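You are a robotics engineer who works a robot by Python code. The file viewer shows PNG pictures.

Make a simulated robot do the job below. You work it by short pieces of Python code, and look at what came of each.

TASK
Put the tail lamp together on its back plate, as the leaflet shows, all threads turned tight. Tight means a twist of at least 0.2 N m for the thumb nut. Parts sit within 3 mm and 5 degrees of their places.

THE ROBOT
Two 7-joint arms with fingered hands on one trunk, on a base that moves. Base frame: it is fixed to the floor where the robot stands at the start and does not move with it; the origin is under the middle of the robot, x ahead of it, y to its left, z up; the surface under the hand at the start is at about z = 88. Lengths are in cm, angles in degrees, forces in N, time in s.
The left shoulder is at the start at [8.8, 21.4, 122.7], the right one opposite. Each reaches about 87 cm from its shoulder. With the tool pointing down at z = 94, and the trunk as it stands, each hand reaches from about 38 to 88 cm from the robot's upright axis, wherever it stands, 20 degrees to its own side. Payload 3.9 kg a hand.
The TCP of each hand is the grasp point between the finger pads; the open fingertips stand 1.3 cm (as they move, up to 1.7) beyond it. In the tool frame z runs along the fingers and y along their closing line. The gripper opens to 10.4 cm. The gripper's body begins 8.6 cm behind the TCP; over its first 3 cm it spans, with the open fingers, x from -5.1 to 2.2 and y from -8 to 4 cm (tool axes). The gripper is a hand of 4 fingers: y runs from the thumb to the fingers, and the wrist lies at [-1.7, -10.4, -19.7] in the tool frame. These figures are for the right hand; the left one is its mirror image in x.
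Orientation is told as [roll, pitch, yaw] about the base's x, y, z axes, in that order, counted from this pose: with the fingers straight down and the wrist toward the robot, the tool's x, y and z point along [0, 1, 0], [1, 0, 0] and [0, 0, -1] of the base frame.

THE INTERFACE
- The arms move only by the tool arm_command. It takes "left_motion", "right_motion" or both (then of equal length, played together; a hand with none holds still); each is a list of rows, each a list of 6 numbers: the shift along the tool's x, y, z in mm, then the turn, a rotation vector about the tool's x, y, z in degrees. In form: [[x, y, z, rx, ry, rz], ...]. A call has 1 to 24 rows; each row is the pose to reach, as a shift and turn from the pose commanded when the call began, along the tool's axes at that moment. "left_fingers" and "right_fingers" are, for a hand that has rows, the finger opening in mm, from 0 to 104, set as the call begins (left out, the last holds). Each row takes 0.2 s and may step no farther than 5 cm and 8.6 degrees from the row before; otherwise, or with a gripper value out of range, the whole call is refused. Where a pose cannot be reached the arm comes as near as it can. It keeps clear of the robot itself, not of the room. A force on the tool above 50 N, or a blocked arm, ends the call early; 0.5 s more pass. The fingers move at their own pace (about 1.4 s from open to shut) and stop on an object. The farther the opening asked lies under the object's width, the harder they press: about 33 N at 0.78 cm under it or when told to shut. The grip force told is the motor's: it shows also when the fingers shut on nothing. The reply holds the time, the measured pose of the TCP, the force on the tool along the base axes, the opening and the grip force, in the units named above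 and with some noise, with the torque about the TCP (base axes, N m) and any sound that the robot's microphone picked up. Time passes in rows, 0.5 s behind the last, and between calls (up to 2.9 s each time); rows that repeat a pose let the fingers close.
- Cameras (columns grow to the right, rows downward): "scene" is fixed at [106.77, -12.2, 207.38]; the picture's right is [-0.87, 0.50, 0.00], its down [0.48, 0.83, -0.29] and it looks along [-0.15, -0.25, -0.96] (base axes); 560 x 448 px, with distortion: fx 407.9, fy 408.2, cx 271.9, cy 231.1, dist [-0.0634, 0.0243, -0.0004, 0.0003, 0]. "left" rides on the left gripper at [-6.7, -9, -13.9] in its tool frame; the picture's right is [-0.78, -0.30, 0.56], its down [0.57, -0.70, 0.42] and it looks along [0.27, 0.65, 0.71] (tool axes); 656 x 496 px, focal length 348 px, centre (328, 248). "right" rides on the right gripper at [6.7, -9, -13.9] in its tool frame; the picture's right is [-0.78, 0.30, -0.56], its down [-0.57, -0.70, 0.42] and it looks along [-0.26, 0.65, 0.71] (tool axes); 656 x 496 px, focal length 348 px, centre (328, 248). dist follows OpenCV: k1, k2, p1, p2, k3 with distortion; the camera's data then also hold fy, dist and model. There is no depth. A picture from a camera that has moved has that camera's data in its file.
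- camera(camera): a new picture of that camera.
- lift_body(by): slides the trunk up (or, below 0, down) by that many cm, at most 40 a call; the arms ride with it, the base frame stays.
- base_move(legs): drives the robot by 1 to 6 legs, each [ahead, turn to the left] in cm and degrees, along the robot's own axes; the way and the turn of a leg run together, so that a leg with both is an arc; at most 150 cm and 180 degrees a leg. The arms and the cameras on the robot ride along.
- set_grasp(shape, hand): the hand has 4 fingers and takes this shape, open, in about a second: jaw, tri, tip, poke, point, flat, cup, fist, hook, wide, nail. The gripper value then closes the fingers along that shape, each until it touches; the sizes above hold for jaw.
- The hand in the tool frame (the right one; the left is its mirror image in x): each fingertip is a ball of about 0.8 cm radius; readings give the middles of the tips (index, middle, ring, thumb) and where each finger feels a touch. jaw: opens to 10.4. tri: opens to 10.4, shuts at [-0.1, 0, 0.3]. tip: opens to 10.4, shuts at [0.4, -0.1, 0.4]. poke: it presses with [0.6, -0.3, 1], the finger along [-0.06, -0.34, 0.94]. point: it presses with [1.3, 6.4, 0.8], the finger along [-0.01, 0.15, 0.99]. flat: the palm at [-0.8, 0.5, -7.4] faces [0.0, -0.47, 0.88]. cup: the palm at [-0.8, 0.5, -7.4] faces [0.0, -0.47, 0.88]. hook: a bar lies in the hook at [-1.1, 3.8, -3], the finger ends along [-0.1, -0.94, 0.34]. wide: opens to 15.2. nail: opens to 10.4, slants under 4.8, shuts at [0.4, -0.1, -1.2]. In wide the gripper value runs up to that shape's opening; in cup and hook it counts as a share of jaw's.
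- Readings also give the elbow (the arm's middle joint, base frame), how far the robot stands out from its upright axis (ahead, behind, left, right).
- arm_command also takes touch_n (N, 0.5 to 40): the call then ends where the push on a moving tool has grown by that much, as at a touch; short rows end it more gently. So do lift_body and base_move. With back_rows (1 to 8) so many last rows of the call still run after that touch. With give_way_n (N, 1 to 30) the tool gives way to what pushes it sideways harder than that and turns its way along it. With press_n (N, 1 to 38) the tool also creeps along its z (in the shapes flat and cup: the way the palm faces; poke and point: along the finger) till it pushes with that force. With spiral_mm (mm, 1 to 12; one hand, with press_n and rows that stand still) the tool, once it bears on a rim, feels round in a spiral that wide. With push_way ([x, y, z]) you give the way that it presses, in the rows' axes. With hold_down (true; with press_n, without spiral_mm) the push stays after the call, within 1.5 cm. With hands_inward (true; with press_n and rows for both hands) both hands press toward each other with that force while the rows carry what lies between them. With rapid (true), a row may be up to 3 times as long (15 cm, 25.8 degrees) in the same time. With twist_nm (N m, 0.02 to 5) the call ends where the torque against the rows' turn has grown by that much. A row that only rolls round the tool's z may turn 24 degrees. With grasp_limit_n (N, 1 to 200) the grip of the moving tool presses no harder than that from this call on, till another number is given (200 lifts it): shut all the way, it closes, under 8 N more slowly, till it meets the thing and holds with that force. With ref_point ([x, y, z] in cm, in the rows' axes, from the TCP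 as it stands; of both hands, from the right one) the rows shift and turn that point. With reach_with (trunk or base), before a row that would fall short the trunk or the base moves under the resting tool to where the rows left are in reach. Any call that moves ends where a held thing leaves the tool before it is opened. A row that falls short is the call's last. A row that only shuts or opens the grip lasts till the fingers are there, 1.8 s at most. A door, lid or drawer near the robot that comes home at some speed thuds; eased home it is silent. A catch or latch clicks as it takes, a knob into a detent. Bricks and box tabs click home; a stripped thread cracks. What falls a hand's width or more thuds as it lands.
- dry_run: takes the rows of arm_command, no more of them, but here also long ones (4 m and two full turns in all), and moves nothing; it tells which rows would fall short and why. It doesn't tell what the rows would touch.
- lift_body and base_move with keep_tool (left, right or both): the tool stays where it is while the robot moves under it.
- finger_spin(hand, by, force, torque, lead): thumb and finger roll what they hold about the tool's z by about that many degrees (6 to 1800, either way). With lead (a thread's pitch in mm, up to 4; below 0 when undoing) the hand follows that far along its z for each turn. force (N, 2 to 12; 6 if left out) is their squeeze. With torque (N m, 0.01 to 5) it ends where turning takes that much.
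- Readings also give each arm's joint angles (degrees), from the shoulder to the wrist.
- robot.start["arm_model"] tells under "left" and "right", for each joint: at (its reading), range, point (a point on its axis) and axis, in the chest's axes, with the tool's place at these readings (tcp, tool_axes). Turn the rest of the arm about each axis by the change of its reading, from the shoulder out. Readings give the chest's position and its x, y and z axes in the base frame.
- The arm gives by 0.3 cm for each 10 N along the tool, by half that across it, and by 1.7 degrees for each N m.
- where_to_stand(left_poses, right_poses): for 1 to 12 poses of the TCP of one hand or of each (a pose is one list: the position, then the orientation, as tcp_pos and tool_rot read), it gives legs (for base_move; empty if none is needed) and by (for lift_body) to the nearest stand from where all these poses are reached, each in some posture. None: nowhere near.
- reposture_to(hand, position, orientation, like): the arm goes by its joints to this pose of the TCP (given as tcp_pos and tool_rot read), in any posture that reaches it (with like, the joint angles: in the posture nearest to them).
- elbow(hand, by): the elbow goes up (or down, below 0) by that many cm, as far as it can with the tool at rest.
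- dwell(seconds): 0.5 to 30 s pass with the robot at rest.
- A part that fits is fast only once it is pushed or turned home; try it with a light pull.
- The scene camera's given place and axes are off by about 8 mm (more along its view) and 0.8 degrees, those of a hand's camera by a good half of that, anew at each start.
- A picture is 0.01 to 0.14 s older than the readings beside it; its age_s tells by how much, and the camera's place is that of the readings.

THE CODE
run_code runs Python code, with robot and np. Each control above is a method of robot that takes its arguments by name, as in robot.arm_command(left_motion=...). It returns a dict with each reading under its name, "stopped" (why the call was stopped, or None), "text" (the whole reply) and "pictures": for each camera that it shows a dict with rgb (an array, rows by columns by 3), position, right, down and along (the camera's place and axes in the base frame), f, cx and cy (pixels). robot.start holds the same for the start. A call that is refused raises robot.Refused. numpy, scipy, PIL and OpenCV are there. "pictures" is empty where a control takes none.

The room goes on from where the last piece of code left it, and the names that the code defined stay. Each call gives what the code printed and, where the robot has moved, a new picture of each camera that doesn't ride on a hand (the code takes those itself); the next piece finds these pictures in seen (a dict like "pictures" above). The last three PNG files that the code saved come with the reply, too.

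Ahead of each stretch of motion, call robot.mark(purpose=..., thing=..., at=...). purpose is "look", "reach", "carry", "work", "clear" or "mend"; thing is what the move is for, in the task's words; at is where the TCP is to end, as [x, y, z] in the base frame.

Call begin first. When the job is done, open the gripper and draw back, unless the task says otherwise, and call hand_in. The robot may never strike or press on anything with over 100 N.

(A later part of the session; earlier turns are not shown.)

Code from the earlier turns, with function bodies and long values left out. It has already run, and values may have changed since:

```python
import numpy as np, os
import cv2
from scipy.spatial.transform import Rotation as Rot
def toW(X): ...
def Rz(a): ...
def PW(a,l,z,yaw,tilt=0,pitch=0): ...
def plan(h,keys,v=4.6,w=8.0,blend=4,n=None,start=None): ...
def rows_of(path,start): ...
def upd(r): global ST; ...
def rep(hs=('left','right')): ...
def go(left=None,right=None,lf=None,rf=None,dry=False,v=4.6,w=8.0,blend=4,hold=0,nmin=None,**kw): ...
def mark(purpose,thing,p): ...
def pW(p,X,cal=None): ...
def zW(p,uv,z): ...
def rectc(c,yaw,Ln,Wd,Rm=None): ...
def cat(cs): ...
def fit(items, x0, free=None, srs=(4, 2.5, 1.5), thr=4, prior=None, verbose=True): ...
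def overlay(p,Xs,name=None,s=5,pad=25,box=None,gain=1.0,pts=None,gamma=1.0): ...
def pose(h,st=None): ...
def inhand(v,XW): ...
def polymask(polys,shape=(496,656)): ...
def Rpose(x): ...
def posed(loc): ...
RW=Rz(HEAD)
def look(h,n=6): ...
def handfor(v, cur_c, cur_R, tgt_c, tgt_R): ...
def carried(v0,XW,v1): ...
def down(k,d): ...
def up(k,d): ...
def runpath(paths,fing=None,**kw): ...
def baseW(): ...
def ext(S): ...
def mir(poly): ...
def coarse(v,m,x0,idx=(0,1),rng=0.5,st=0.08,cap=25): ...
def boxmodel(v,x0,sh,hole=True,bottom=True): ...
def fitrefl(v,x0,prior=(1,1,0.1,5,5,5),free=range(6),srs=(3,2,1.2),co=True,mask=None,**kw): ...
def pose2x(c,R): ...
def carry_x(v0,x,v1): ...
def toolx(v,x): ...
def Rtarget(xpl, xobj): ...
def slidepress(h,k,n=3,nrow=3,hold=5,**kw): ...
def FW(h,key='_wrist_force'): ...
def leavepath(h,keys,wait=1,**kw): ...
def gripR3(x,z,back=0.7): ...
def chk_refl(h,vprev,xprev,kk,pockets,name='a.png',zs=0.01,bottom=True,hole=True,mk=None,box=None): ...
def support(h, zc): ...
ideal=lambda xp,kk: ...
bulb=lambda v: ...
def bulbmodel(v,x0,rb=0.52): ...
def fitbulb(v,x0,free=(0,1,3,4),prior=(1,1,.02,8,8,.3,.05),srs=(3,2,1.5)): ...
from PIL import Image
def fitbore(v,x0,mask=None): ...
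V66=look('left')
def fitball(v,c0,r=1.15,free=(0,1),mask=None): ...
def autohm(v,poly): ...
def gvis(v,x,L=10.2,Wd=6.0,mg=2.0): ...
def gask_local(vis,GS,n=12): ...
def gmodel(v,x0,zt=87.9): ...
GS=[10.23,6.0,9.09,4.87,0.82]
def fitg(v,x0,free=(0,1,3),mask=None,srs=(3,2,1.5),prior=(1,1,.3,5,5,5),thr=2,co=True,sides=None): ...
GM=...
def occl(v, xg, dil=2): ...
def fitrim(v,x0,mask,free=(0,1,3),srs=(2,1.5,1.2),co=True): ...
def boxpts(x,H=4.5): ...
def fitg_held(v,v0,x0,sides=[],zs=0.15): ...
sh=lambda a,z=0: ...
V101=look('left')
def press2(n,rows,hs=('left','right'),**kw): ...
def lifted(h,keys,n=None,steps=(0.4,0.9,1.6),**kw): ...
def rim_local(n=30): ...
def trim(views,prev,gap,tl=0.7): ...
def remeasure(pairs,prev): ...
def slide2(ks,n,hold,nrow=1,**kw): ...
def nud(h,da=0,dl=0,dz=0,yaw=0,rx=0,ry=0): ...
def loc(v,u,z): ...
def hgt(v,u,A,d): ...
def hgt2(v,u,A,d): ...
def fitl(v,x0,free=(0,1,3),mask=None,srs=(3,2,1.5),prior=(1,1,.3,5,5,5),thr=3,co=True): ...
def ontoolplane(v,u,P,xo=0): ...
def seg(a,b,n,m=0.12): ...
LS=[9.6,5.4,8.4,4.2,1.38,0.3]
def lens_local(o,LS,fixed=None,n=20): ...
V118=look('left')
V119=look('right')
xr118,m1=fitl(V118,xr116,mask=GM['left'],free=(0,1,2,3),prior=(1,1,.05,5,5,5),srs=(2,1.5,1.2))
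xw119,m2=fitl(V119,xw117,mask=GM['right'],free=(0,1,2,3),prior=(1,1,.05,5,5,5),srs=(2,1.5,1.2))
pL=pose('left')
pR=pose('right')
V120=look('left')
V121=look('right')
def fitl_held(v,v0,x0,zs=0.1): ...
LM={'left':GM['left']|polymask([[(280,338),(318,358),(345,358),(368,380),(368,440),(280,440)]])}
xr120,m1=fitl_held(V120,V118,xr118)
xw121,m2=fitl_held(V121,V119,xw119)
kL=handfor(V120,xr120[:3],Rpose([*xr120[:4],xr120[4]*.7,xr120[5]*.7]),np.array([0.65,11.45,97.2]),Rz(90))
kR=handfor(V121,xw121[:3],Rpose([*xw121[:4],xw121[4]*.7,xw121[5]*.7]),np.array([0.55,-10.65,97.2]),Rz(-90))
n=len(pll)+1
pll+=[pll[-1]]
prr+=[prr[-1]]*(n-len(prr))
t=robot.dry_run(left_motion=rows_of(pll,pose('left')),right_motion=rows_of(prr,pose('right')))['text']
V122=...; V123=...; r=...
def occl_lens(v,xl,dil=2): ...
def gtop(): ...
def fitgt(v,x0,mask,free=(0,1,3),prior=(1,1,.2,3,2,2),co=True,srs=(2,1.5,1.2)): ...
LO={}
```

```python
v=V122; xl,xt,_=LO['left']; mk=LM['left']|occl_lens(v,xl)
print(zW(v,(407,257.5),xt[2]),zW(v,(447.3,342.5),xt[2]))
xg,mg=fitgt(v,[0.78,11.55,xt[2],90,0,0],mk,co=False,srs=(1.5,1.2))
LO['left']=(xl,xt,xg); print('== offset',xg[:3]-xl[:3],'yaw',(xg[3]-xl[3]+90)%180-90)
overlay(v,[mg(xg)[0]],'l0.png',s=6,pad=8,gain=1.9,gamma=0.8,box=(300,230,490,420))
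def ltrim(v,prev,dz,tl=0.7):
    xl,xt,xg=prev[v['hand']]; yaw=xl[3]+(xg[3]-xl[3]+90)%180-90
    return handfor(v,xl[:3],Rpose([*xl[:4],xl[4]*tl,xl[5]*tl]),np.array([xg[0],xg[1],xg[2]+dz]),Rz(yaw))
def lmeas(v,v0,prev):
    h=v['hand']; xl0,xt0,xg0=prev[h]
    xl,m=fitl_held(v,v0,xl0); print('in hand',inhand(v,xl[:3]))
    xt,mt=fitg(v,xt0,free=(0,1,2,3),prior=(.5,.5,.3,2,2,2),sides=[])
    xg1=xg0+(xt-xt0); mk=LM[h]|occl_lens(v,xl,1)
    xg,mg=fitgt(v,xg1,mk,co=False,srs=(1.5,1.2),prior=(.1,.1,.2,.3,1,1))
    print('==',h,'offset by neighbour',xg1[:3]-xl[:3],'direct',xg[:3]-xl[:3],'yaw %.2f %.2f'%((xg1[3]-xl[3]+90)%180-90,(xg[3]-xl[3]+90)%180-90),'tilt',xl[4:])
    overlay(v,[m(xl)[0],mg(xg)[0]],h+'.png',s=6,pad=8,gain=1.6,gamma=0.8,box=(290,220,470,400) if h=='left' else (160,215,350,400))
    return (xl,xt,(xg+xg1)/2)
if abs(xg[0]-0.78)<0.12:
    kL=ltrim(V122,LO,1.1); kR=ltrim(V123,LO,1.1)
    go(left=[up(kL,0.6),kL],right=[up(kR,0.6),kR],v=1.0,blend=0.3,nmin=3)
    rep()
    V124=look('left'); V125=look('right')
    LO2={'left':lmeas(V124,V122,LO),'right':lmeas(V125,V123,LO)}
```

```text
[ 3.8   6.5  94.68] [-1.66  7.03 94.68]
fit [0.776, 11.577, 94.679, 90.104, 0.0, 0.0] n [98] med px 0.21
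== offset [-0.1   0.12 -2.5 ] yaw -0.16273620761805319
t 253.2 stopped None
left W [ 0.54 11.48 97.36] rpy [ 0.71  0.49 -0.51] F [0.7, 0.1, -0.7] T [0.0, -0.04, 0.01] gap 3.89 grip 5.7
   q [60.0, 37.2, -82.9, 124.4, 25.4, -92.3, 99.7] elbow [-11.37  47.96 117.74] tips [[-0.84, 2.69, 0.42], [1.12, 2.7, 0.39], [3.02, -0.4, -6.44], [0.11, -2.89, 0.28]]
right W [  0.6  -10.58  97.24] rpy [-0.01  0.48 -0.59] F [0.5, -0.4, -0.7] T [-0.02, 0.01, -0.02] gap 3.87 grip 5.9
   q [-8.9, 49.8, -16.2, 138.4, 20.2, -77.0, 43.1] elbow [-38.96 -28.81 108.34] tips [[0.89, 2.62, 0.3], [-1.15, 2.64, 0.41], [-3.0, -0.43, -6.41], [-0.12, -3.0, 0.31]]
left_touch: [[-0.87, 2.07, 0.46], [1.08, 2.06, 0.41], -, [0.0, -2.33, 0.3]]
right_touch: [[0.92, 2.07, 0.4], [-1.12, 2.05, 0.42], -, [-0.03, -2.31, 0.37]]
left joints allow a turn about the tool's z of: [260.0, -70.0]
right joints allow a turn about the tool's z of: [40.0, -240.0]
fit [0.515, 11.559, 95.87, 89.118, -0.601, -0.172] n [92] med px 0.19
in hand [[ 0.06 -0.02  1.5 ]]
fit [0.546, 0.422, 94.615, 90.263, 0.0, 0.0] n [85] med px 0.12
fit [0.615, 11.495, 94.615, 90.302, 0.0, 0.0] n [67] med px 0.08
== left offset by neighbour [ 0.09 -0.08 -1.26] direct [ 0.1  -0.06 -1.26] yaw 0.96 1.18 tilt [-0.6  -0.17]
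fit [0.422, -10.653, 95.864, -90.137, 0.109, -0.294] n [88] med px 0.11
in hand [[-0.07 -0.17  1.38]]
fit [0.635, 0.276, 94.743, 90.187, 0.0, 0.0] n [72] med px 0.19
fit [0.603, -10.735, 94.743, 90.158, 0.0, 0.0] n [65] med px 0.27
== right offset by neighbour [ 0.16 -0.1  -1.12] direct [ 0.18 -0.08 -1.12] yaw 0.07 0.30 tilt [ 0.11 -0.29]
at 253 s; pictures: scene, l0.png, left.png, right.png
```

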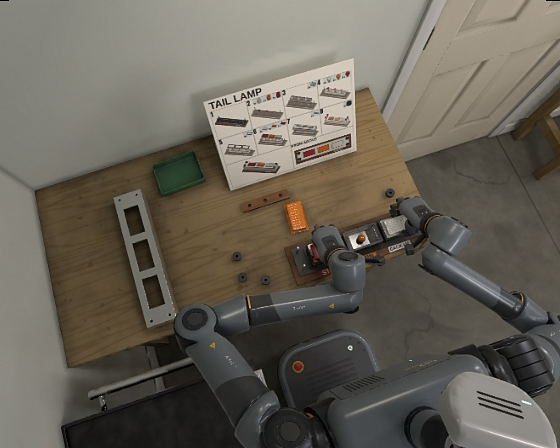

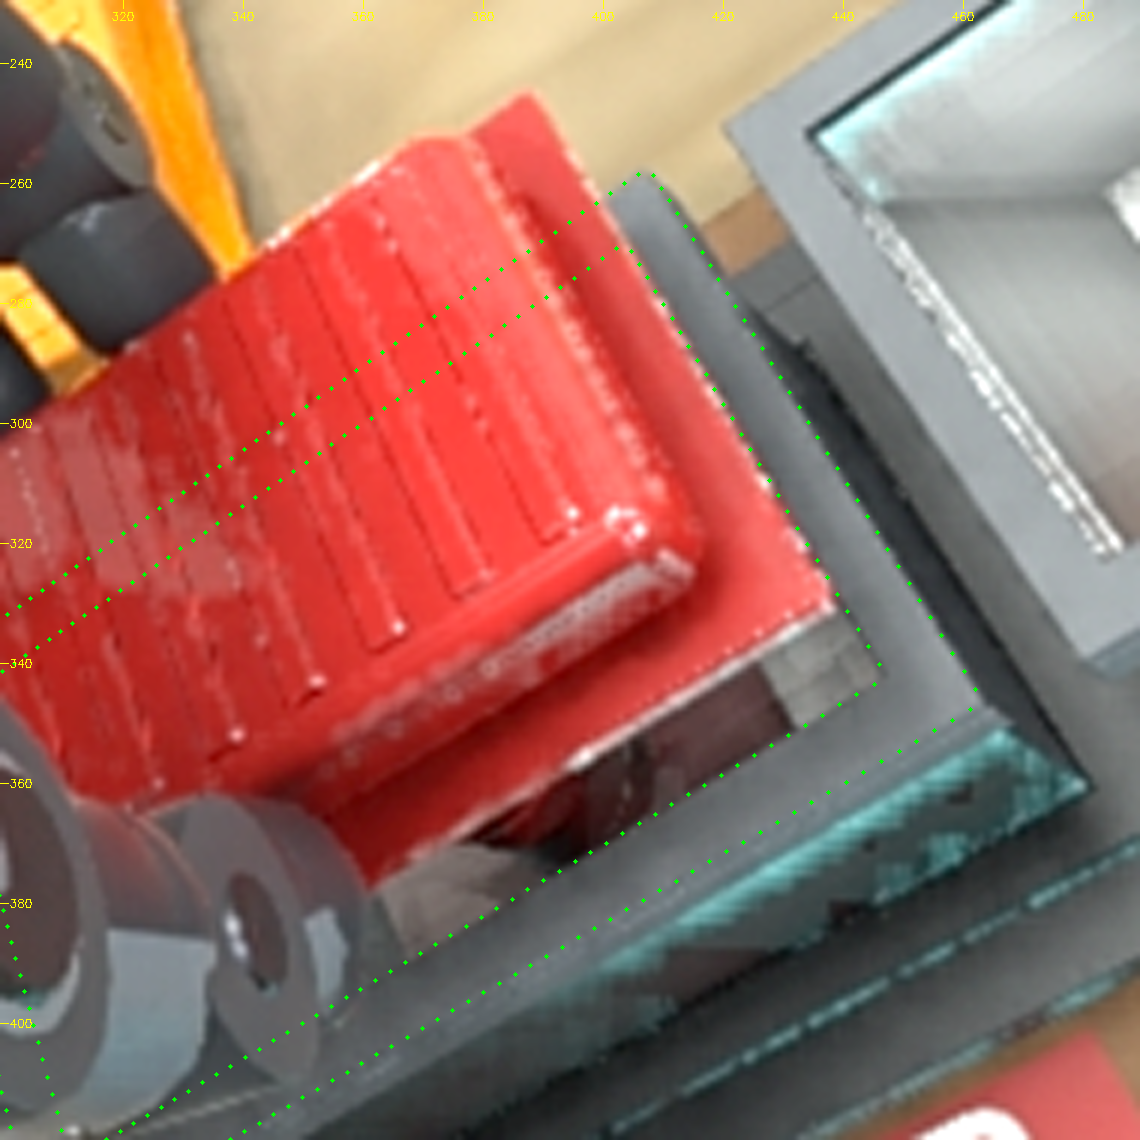

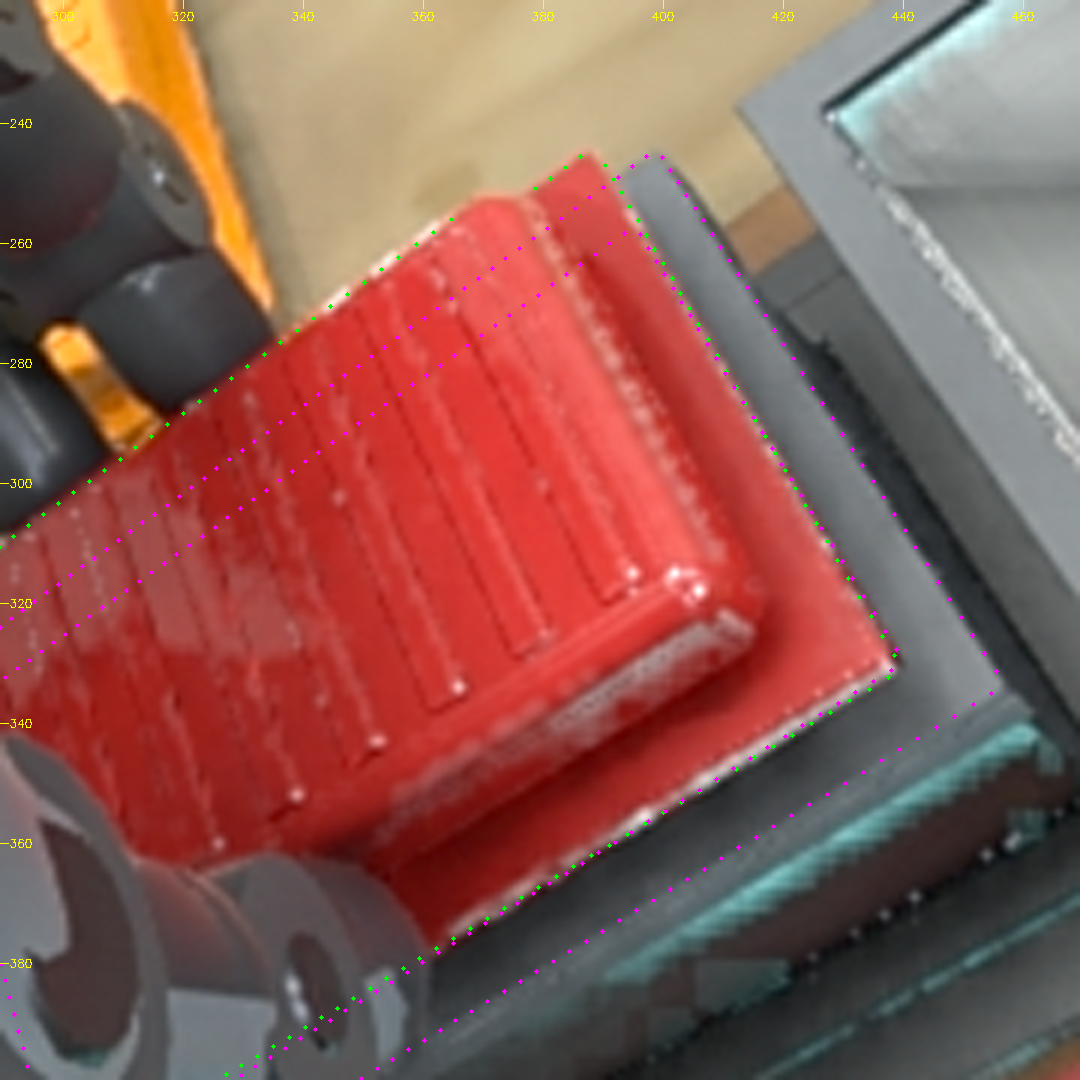

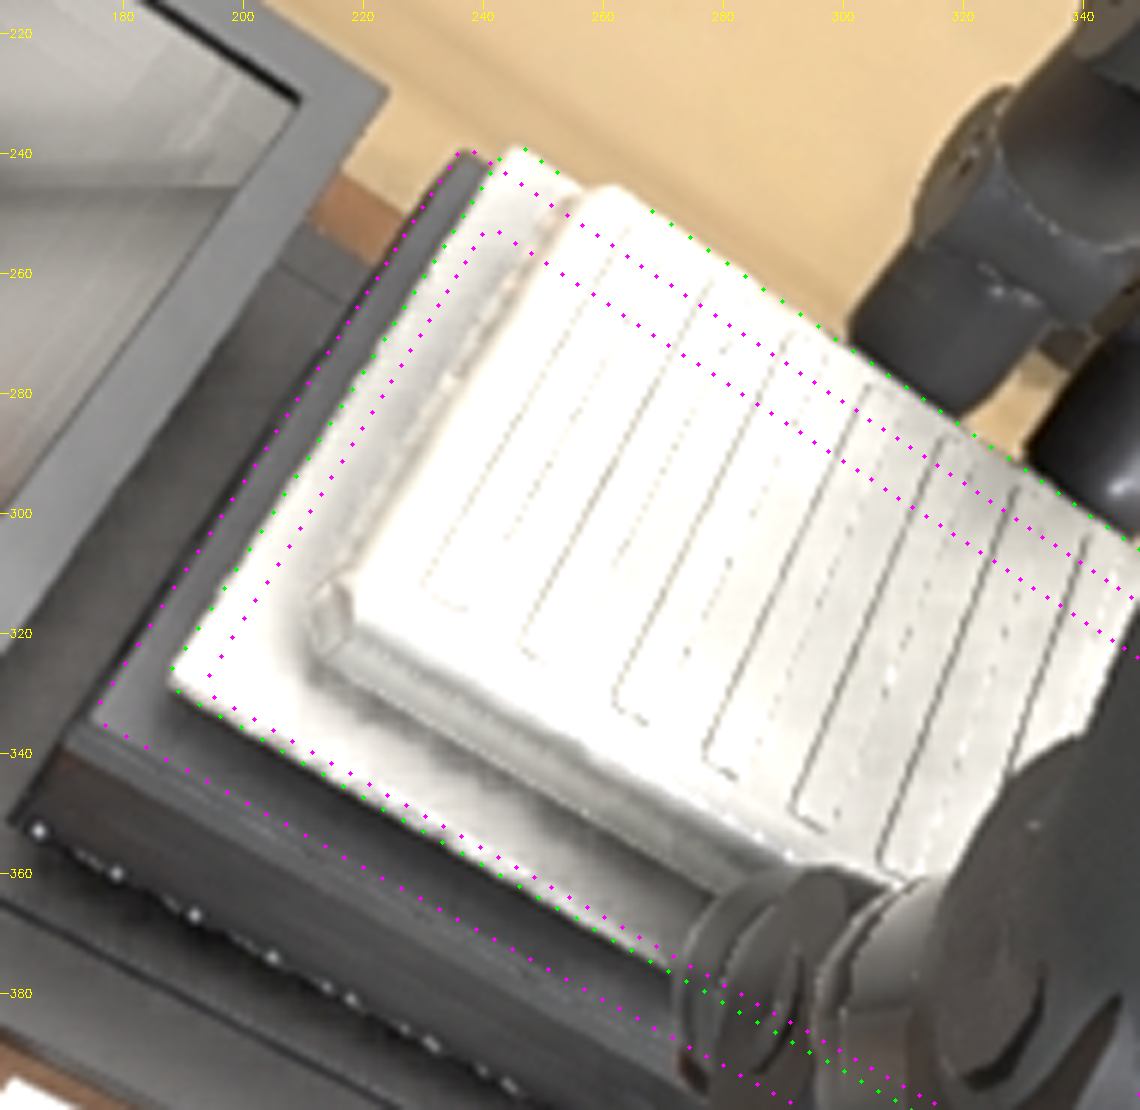

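```python
kL=nud('left',0.08,-0.06,-0.28,0.7,0.2); kR=nud('right',0.14,-0.08,-0.15,0.2)
go(left=[kL],right=[kR],v=1.0,nmin=2)
rep()
V126=look('left'); V127=look('right')
LO3={'left':lmeas(V126,V124,LO2),'right':lmeas(V127,V125,LO2)}
```

```text
t 254.1 stopped None
left W [ 0.69 11.41 97.  ] rpy [0.81 0.57 0.37] F [1.2, 0.7, -0.2] T [-0.01, -0.02, 0.03] gap 4.03 grip 6.2
   q [59.7, 36.5, -83.2, 123.7, 25.1, -92.7, 100.4] elbow [-11.22  47.73 117.4 ] tips [[-0.84, 2.69, 0.42], [1.12, 2.7, 0.39], [3.02, -0.4, -6.44], [-0.15, -2.85, 0.2]]
right W [  0.55 -10.49  97.13] rpy [-0.15  0.46 -0.57] F [-0.5, -0.1, 0.2] T [-0.02, 0.02, 0.01] gap 3.89 grip 5.6
   q [-9.0, 49.7, -16.2, 138.1, 20.1, -76.6, 43.0] elbow [-39.28 -28.96 108.53] tips [[0.89, 2.62, 0.3], [-1.15, 2.64, 0.41], [-3.0, -0.43, -6.41], [0.04, -2.93, 0.32]]
left_touch: [[-0.9, 2.26, 0.35], [1.14, 2.1, 0.42], -, [-0.09, -2.24, 0.19]]
right_touch: [[0.95, 2.15, 0.36], [-1.18, 2.11, 0.45], -, [0.01, -2.34, 0.43]]
left joints allow a turn about the tool's z of: [260.0, -70.0]
right joints allow a turn about the tool's z of: [40.0, -240.0]
fit [0.66, 11.43, 95.572, 91.63, 0.65, 1.547] n [92] med px 0.17
in hand [[ 0.   -0.01  1.43]]
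fit [0.7, 0.465, 94.655, 90.307, 0.0, 0.0] n [84] med px 0.16
fit [0.756, 11.526, 94.655, 90.104, 0.0, 0.0] n [65] med px 0.21
== left offset by neighbour [ 0.1   0.1  -0.92] direct [ 0.1   0.1  -0.92] yaw -1.40 -1.53 tilt [0.65 1.55]
fit [0.382, -10.547, 95.746, -90.697, -0.308, -0.291] n [89] med px 0.08
in hand [[-0.05 -0.16  1.38]]
fit [0.565, 0.435, 94.776, 90.226, 0.0, 0.0] n [72] med px 0.20
fit [0.535, -10.572, 94.776, 90.383, 0.0, 0.0] n [66] med px 0.31
== right offset by neighbour [ 0.14 -0.04 -0.97] direct [ 0.15 -0.03 -0.97] yaw 0.78 1.08 tilt [-0.31 -0.29]
at 254 s; pictures: scene, left.png, right.png
```

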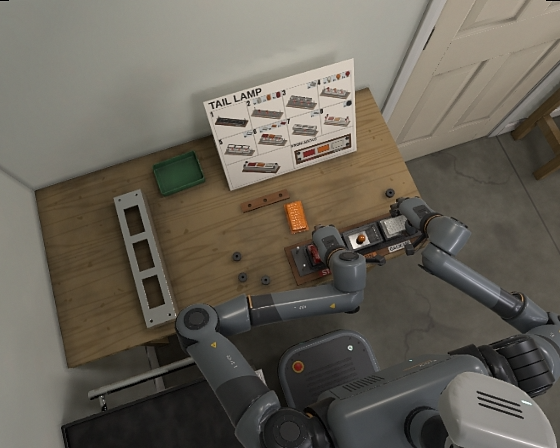

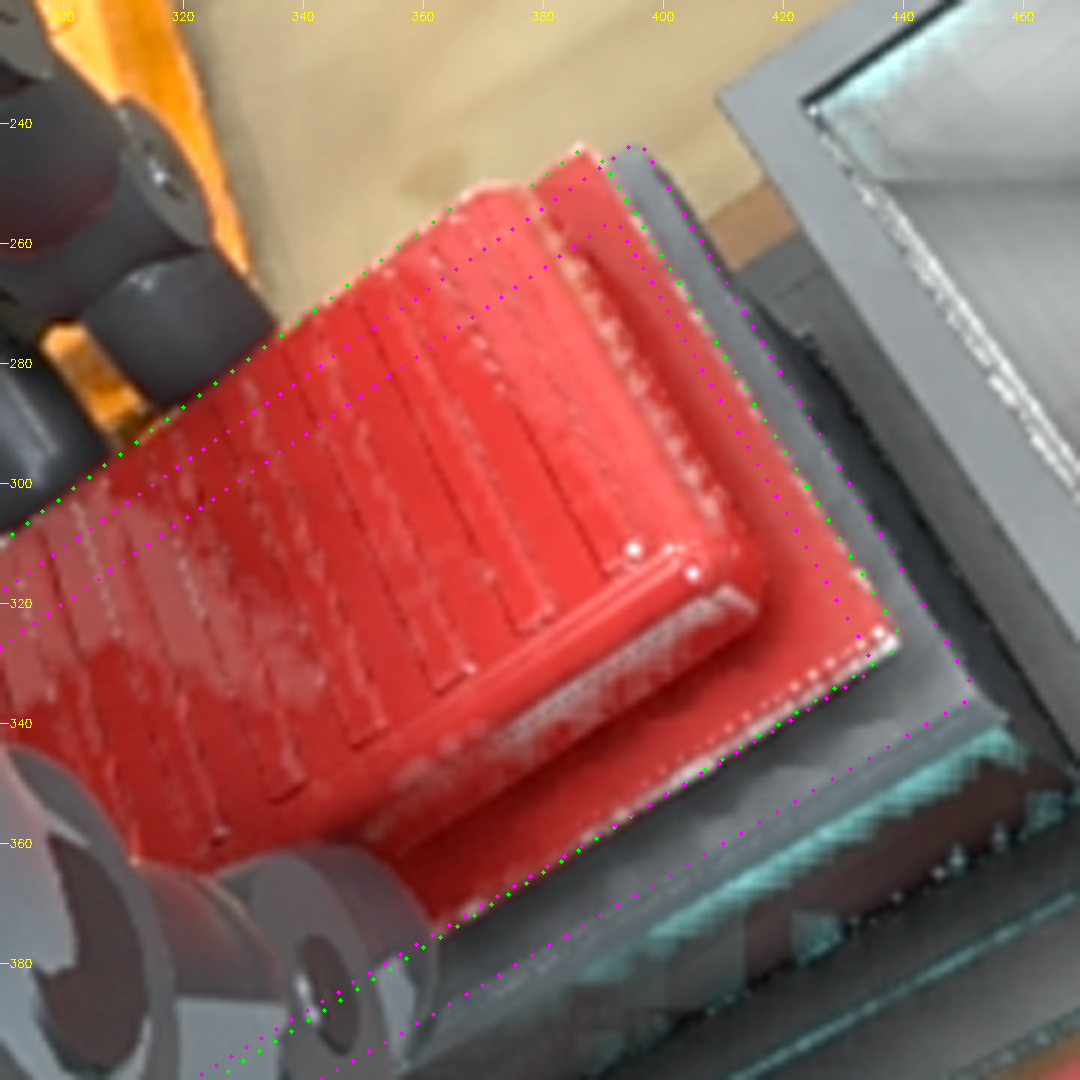

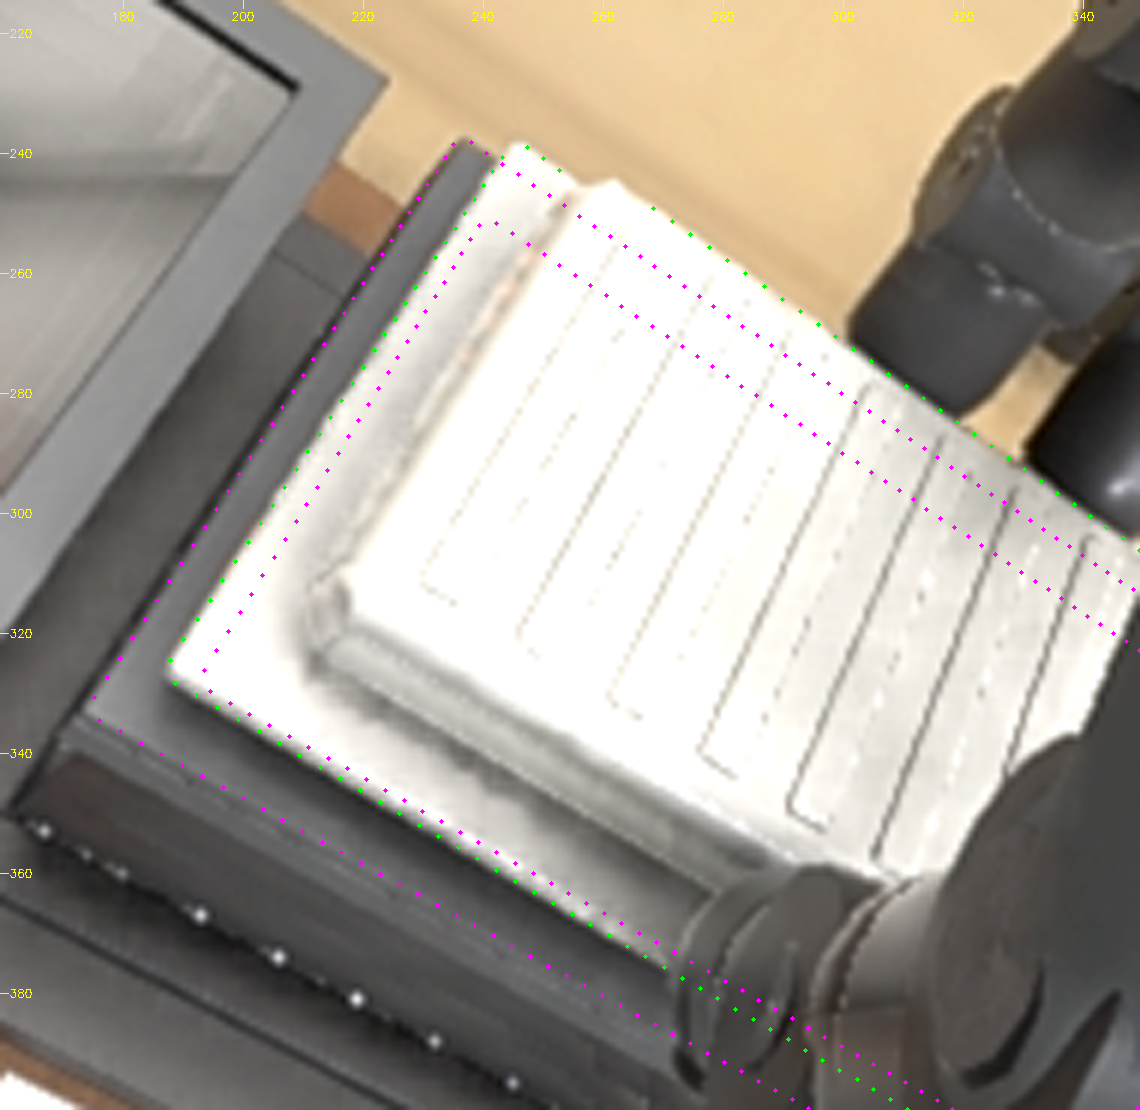

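```python
mark('carry','lenses',down(pose('left'),0.75))
slide2({'left':nud('left',0.09,0.07,0.1,-0.6),'right':nud('right',0.15,-0.03,0.1,0.6)},4,6)
rep(); print(FW('left'),FW('right'))
V128=look('left'); V129=look('right')
LO4={'left':lmeas(V128,V126,LO3),'right':lmeas(V129,V127,LO3)}
```

```text
t 255.6 stopped None
left W [ 0.68 11.44 96.53] rpy [ 0.71  0.24 -0.15] F [-0.3, 0.3, 2.6] T [-0.1, 0.0, 0.0] gap 4.02 grip 6.4
   q [59.3, 36.6, -83.8, 123.1, 24.2, -91.6, 100.0] elbow [-11.75  47.61 117.34] tips [[-0.84, 2.69, 0.42], [1.12, 2.7, 0.39], [3.02, -0.4, -6.44], [-0.07, -2.92, 0.29]]
right W [  0.72 -10.71  96.55] rpy [-0.03  0.38  0.33] F [0.6, 0.0, 4.0] T [0.04, 0.01, -0.02] gap 3.89 grip 6.5
   q [-9.2, 49.7, -16.5, 137.0, 20.2, -75.0, 42.0] elbow [-38.99 -28.56 108.6 ] tips [[0.91, 2.7, 0.34], [-1.15, 2.64, 0.41], [-3.0, -0.43, -6.41], [0.04, -2.93, 0.32]]
left_mean force: [-0.37, 0.26, 1.17]
left_touch: [[-0.89, 2.06, 0.4], [1.02, 2.13, 0.65], -, [0.0, -2.33, 0.2]]
right_mean force: [-0.18, 0.28, 1.1]
right_touch: [[0.93, 2.08, 0.38], [-1.13, 2.03, 0.39], -, [-0.04, -2.32, 0.43]]
left joints allow a turn about the tool's z of: [260.0, -70.0]
right joints allow a turn about the tool's z of: [40.0, -240.0]
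(array([-0.19, -0.41,  1.17]), array([ 0.02, -0.1 ,  0.  ])) (array([-0.24, -0.23,  1.1 ]), array([-0.02,  0.04, -0.02]))
fit [0.673, 11.538, 95.084, 90.382, 0.2, 2.46] n [91] med px 0.32
in hand [[ 0.08 -0.    1.44]]
fit [0.58, 0.454, 94.754, 90.32, 0.0, 0.0] n [83] med px 0.18
fit [0.639, 11.518, 94.754, 90.233, 0.0, 0.0] n [67] med px 0.08
== left offset by neighbour [-0.03 -0.02 -0.33] direct [-0.03 -0.02 -0.33] yaw -0.20 -0.15 tilt [0.2  2.46]
fit [0.652, -10.75, 95.082, -90.428, 0.86, 0.898] n [90] med px 0.10
in hand [[-0.04 -0.06  1.47]]
fit [0.527, 0.284, 94.857, 90.245, 0.0, 0.0] n [70] med px 0.20
fit [0.457, -10.721, 94.857, 89.458, 0.0, 0.0] n [63] med px 0.12
== right offset by neighbour [-0.16  0.02 -0.22] direct [-0.2   0.03 -0.22] yaw 0.68 -0.11 tilt [0.86 0.9 ]
at 256 s; pictures: scene, left.png, right.png
```

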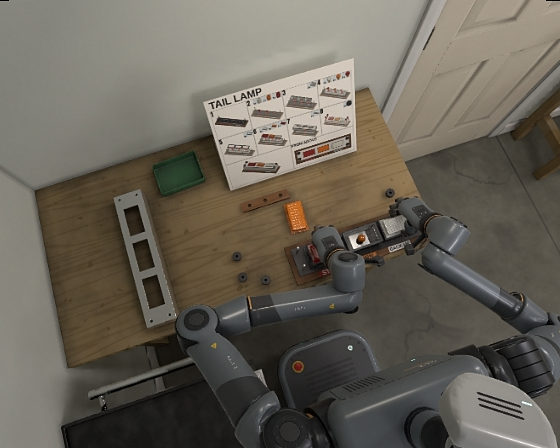

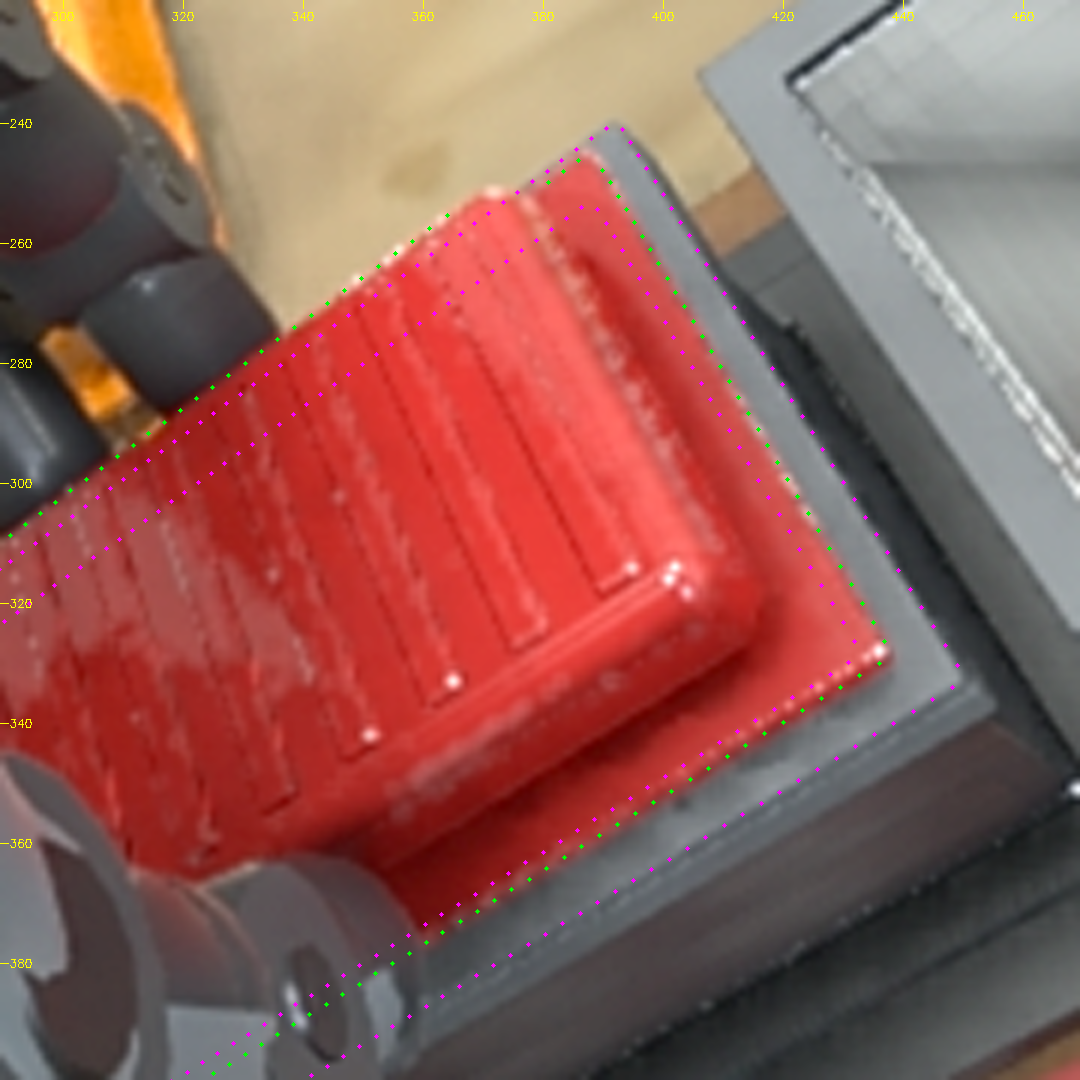

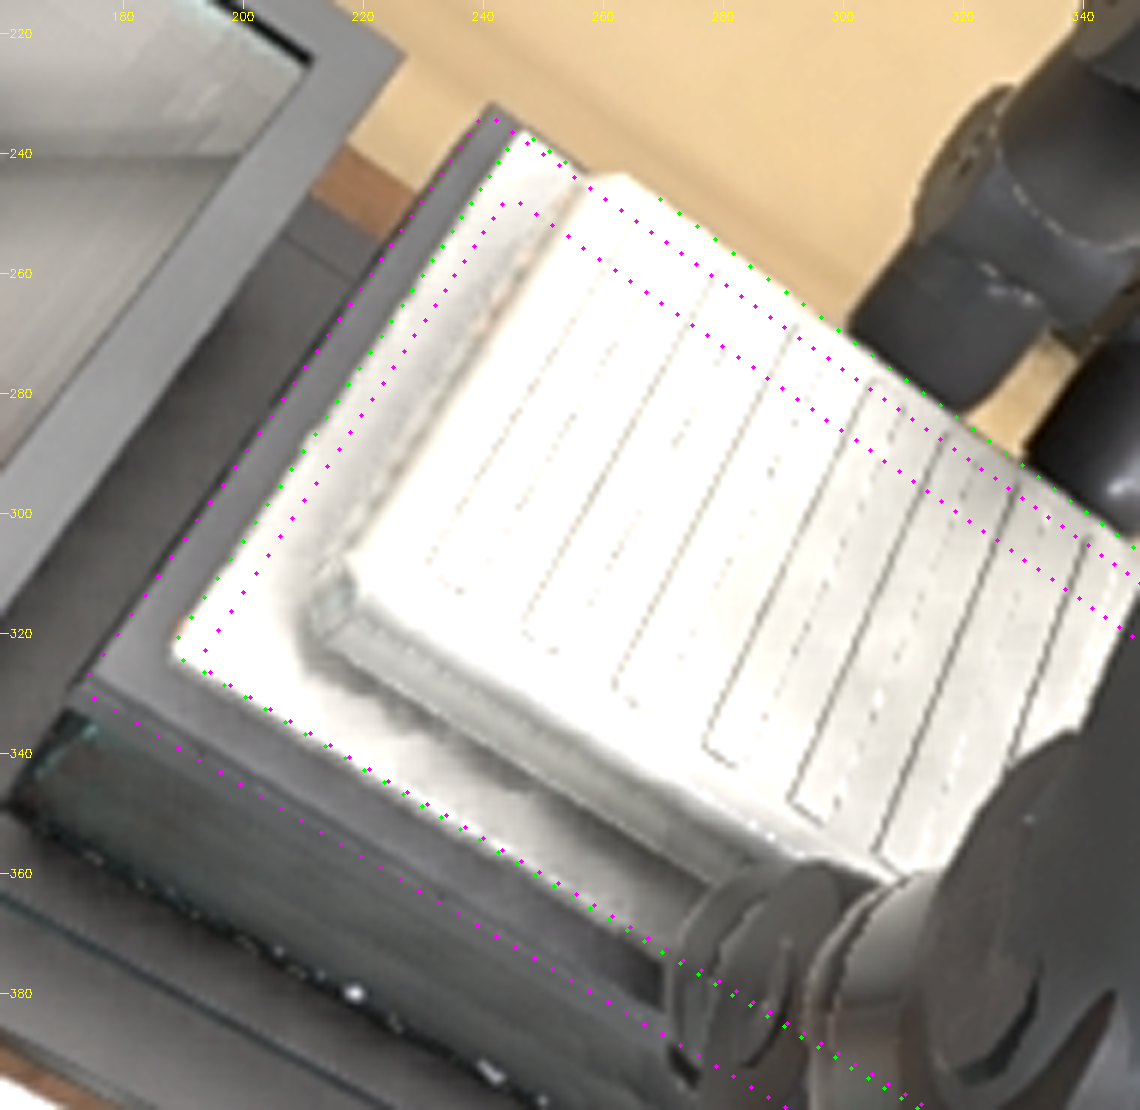

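```python
mark('work','lenses',pose('left'))
press2(12,4)
rep(); print(FW('left'),FW('right'))
V130=look('left'); V131=look('right')
LO5={'left':lmeas(V130,V128,LO4),'right':lmeas(V131,V129,LO4)}
```

```text
t 256.8 stopped None
left W [ 0.75 11.52 96.29] rpy [ 0.85 -0.14 -0.18] F [-0.2, -0.9, 11.1] T [-0.17, -0.03, -0.03] gap 4.05 grip 6.0
   q [59.1, 36.4, -84.0, 122.7, 23.6, -91.4, 100.0] elbow [-11.77  47.88 117.27] tips [[-0.84, 2.69, 0.42], [1.11, 2.62, 0.34], [3.02, -0.4, -6.44], [0.0, -3.08, 0.2]]
right W [  0.71 -10.61  96.4 ] rpy [-0.15 -0.08  0.26] F [-2.4, -0.5, 10.0] T [-0.1, 0.02, -0.04] gap 3.94 grip 6.0
   q [-9.4, 49.5, -16.9, 136.8, 19.3, -74.4, 42.1] elbow [-39.34 -28.53 108.29] tips [[0.91, 2.7, 0.34], [-1.15, 2.55, 0.24], [-3.0, -0.43, -6.41], [0.04, -2.93, 0.32]]
left_mean force: [-0.26, -0.48, 8.85]
left_touch: [[-0.91, 2.14, 0.44], [0.92, 2.36, 0.93], -, [0.1, -2.33, 0.28]]
right_mean force: [-0.88, -0.54, 8.65]
right_touch: [[0.88, 2.17, 0.45], [-1.08, 2.16, 0.79], -, [0.03, -2.26, 0.34]]
left joints allow a turn about the tool's z of: [260.0, -70.0]
right joints allow a turn about the tool's z of: [40.0, -240.0]
(array([ 0.52, -0.16,  8.85]), array([ 0.06, -0.16, -0.03])) (array([ 0.7 , -0.76,  8.65]), array([-0.  , -0.1 , -0.04]))
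fit [0.791, 11.639, 94.819, 90.356, 0.459, 0.869] n [92] med px 0.19
in hand [[0.1  0.04 1.48]]
fit [0.648, 0.543, 94.609, 90.342, 0.0, 0.0] n [83] med px 0.14
fit [0.713, 11.612, 94.609, 90.186, 0.0, 0.0] n [63] med px 0.06
== left offset by neighbour [-0.08 -0.03 -0.21] direct [-0.08 -0.03 -0.21] yaw -0.13 -0.17 tilt [0.46 0.87]
fit [0.683, -10.675, 95.012, -90.463, 0.52, 0.48] n [88] med px 0.13
in hand [[-0.06 -0.03  1.39]]
fit [0.539, 0.343, 94.835, 90.225, 0.0, 0.0] n [70] med px 0.22
fit [0.494, -10.641, 94.835, 89.832, 0.0, 0.0] n [61] med px 0.37
== right offset by neighbour [-0.2   0.01 -0.18] direct [-0.19  0.03 -0.18] yaw 0.30 0.29 tilt [0.52 0.48]
at 257 s; pictures: scene, left.png, right.png
```

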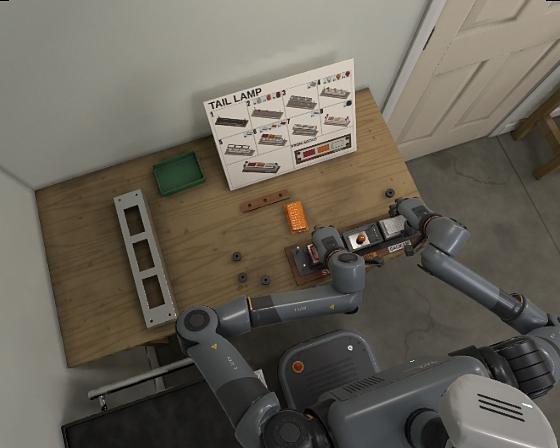

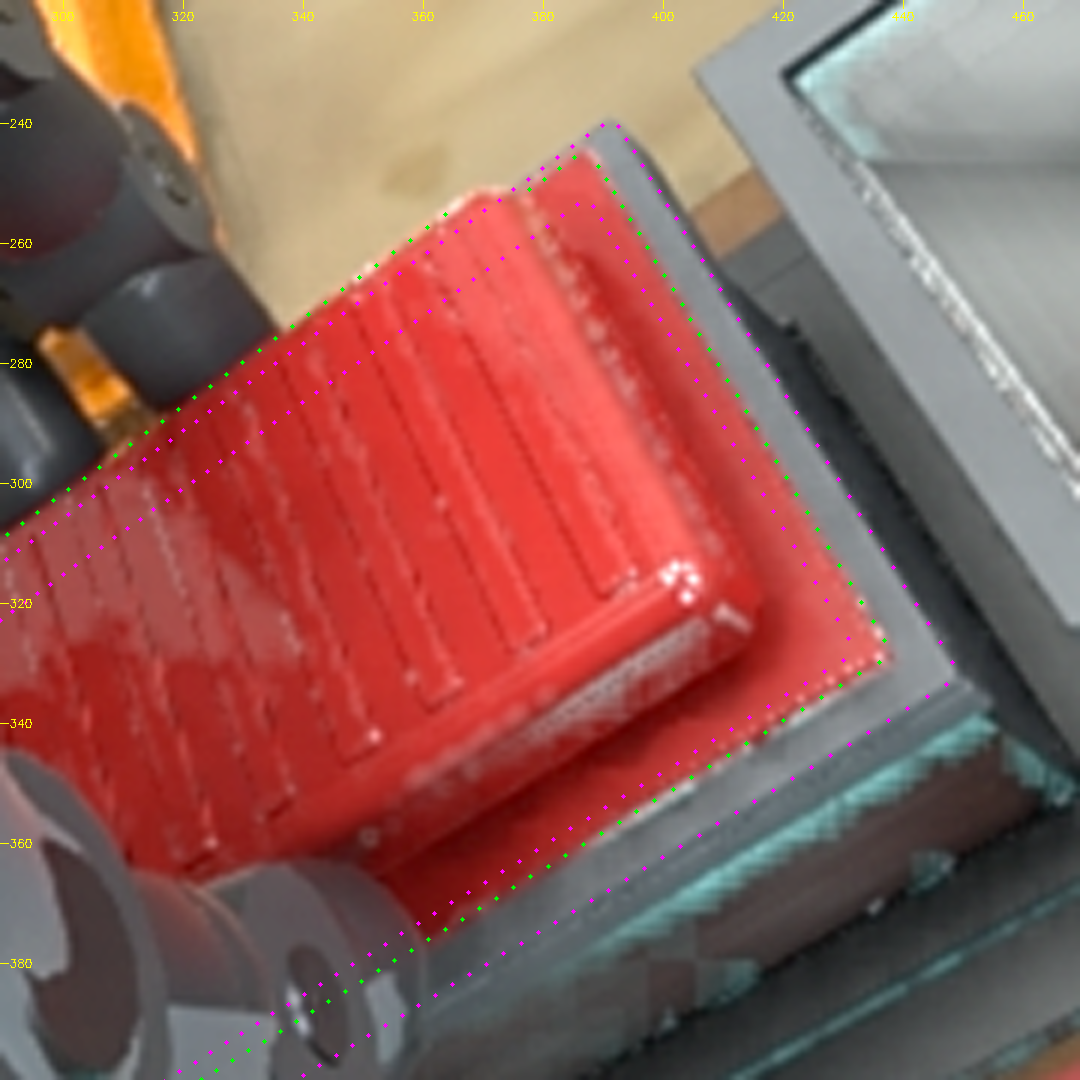

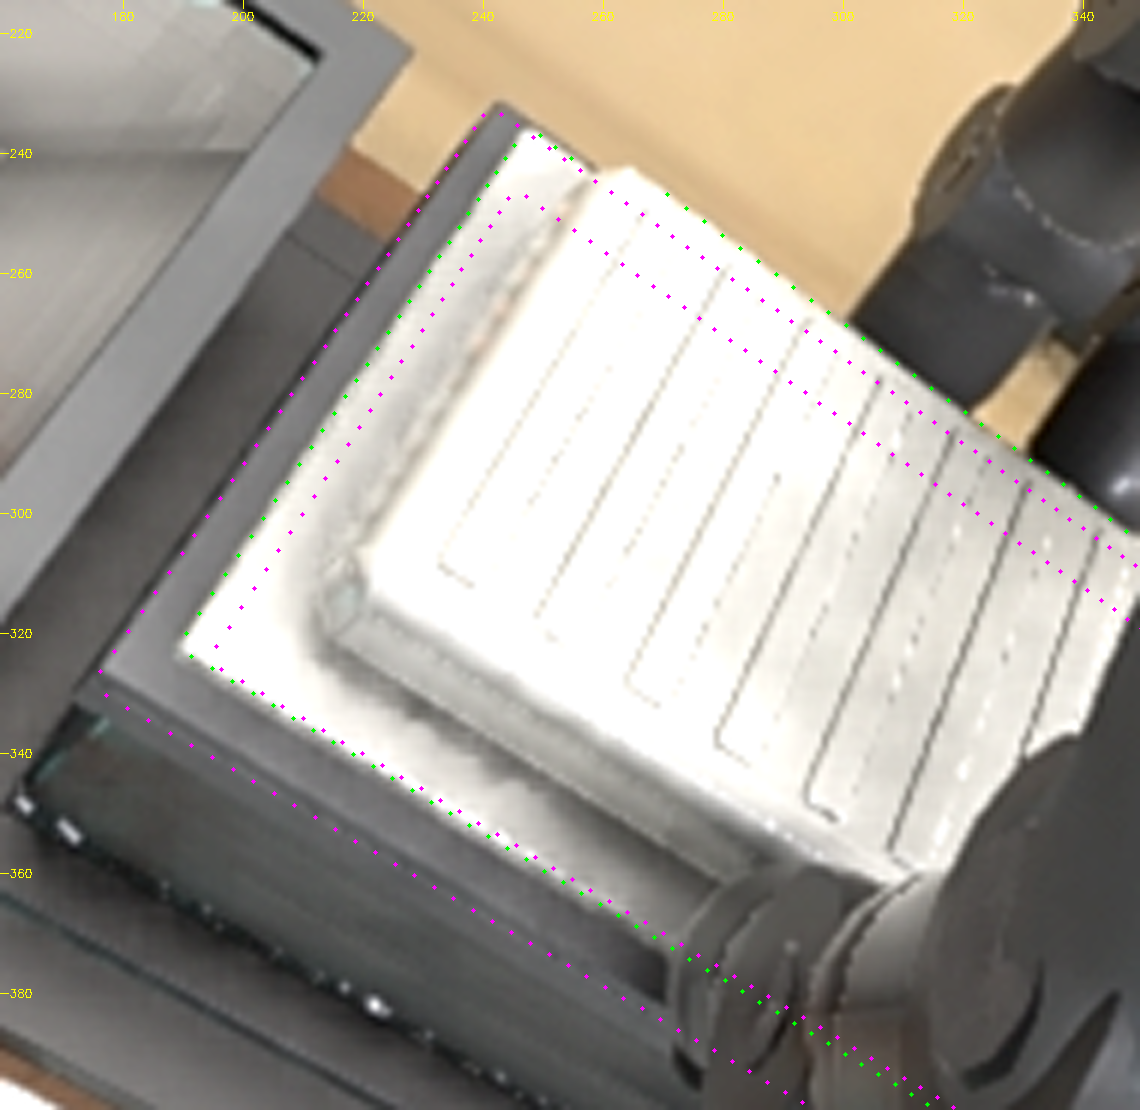

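```python
keysL=[PW(0.75,11.5,100,0),PW(4,19,102.5,12),PW(14,53,102,78),PW(16.3,60.9,99,90.5)]
full=keysL+[PW(16.3,60.9,92,90.5),PW(16.3,60.9,101,90.5),PW(11,52,103.5,75),PW(4,25,103.5,25),PW(0.6,0.4,103,0),PW(0.6,0.4,94,0)]
path=plan('left',full,blend=2); print(len(path))
idx=np.unique(np.linspace(0,len(path)-1,24).round().astype(int))
r=robot.dry_run(left_motion=rows_of([path[i] for i in idx],pose('left'))); print(r['text'])
r=robot.dry_run(left_motion=rows_of(plan('left',keysL+[PW(16.3,60.9,92,90.5)],blend=2)[::1][:24],pose('left'))); print(r['text'],r.keys())
xo_,m=fitl(V66,[13.8,15,88.65,-3,0,0],mask=np.zeros((496,656),bool)); xo2_,m2=fitl(V101,[13.8,15,88.65,-3,0,0],mask=np.zeros((496,656),bool))
overlay(V66,[m(xo_)[0]],'o.png',s=4)
```

```text
33
left hand would fall short: row 23, 24 (row 23: the arm would meet the other arm; short by 5.5 cm and 1.0 degrees; another posture of the arm reaches the last pose; with reach_with the robot looks for a place from which the rows are in reach)
left fingertips at the last pose, as now bent (base frame): [[69.0, -29.0, 93.0], [70.9, -29.3, 93.1], [73.4, -26.7, 99.8], [70.9, -23.5, 93.3]]
every row is in reach
left fingertips at the last pose, as now bent (base frame): [[129.3, -54.6, 90.9], [129.7, -52.7, 91.0], [126.9, -50.3, 97.7], [123.9, -52.7, 91.1]] dict_keys(['stopped', 'text', 'every row is in reach', 'left fingertips at the last pose, as now bent (base frame)', 'pictures'])
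fit [14.102, 15.218, 88.65, -5.258, 0.0, 0.0] n [124] med px 0.47
fit [14.222, 15.147, 88.65, -5.015, 0.0, 0.0] n [72] med px 0.36
at 257 s; pictures: scene, o.png
```

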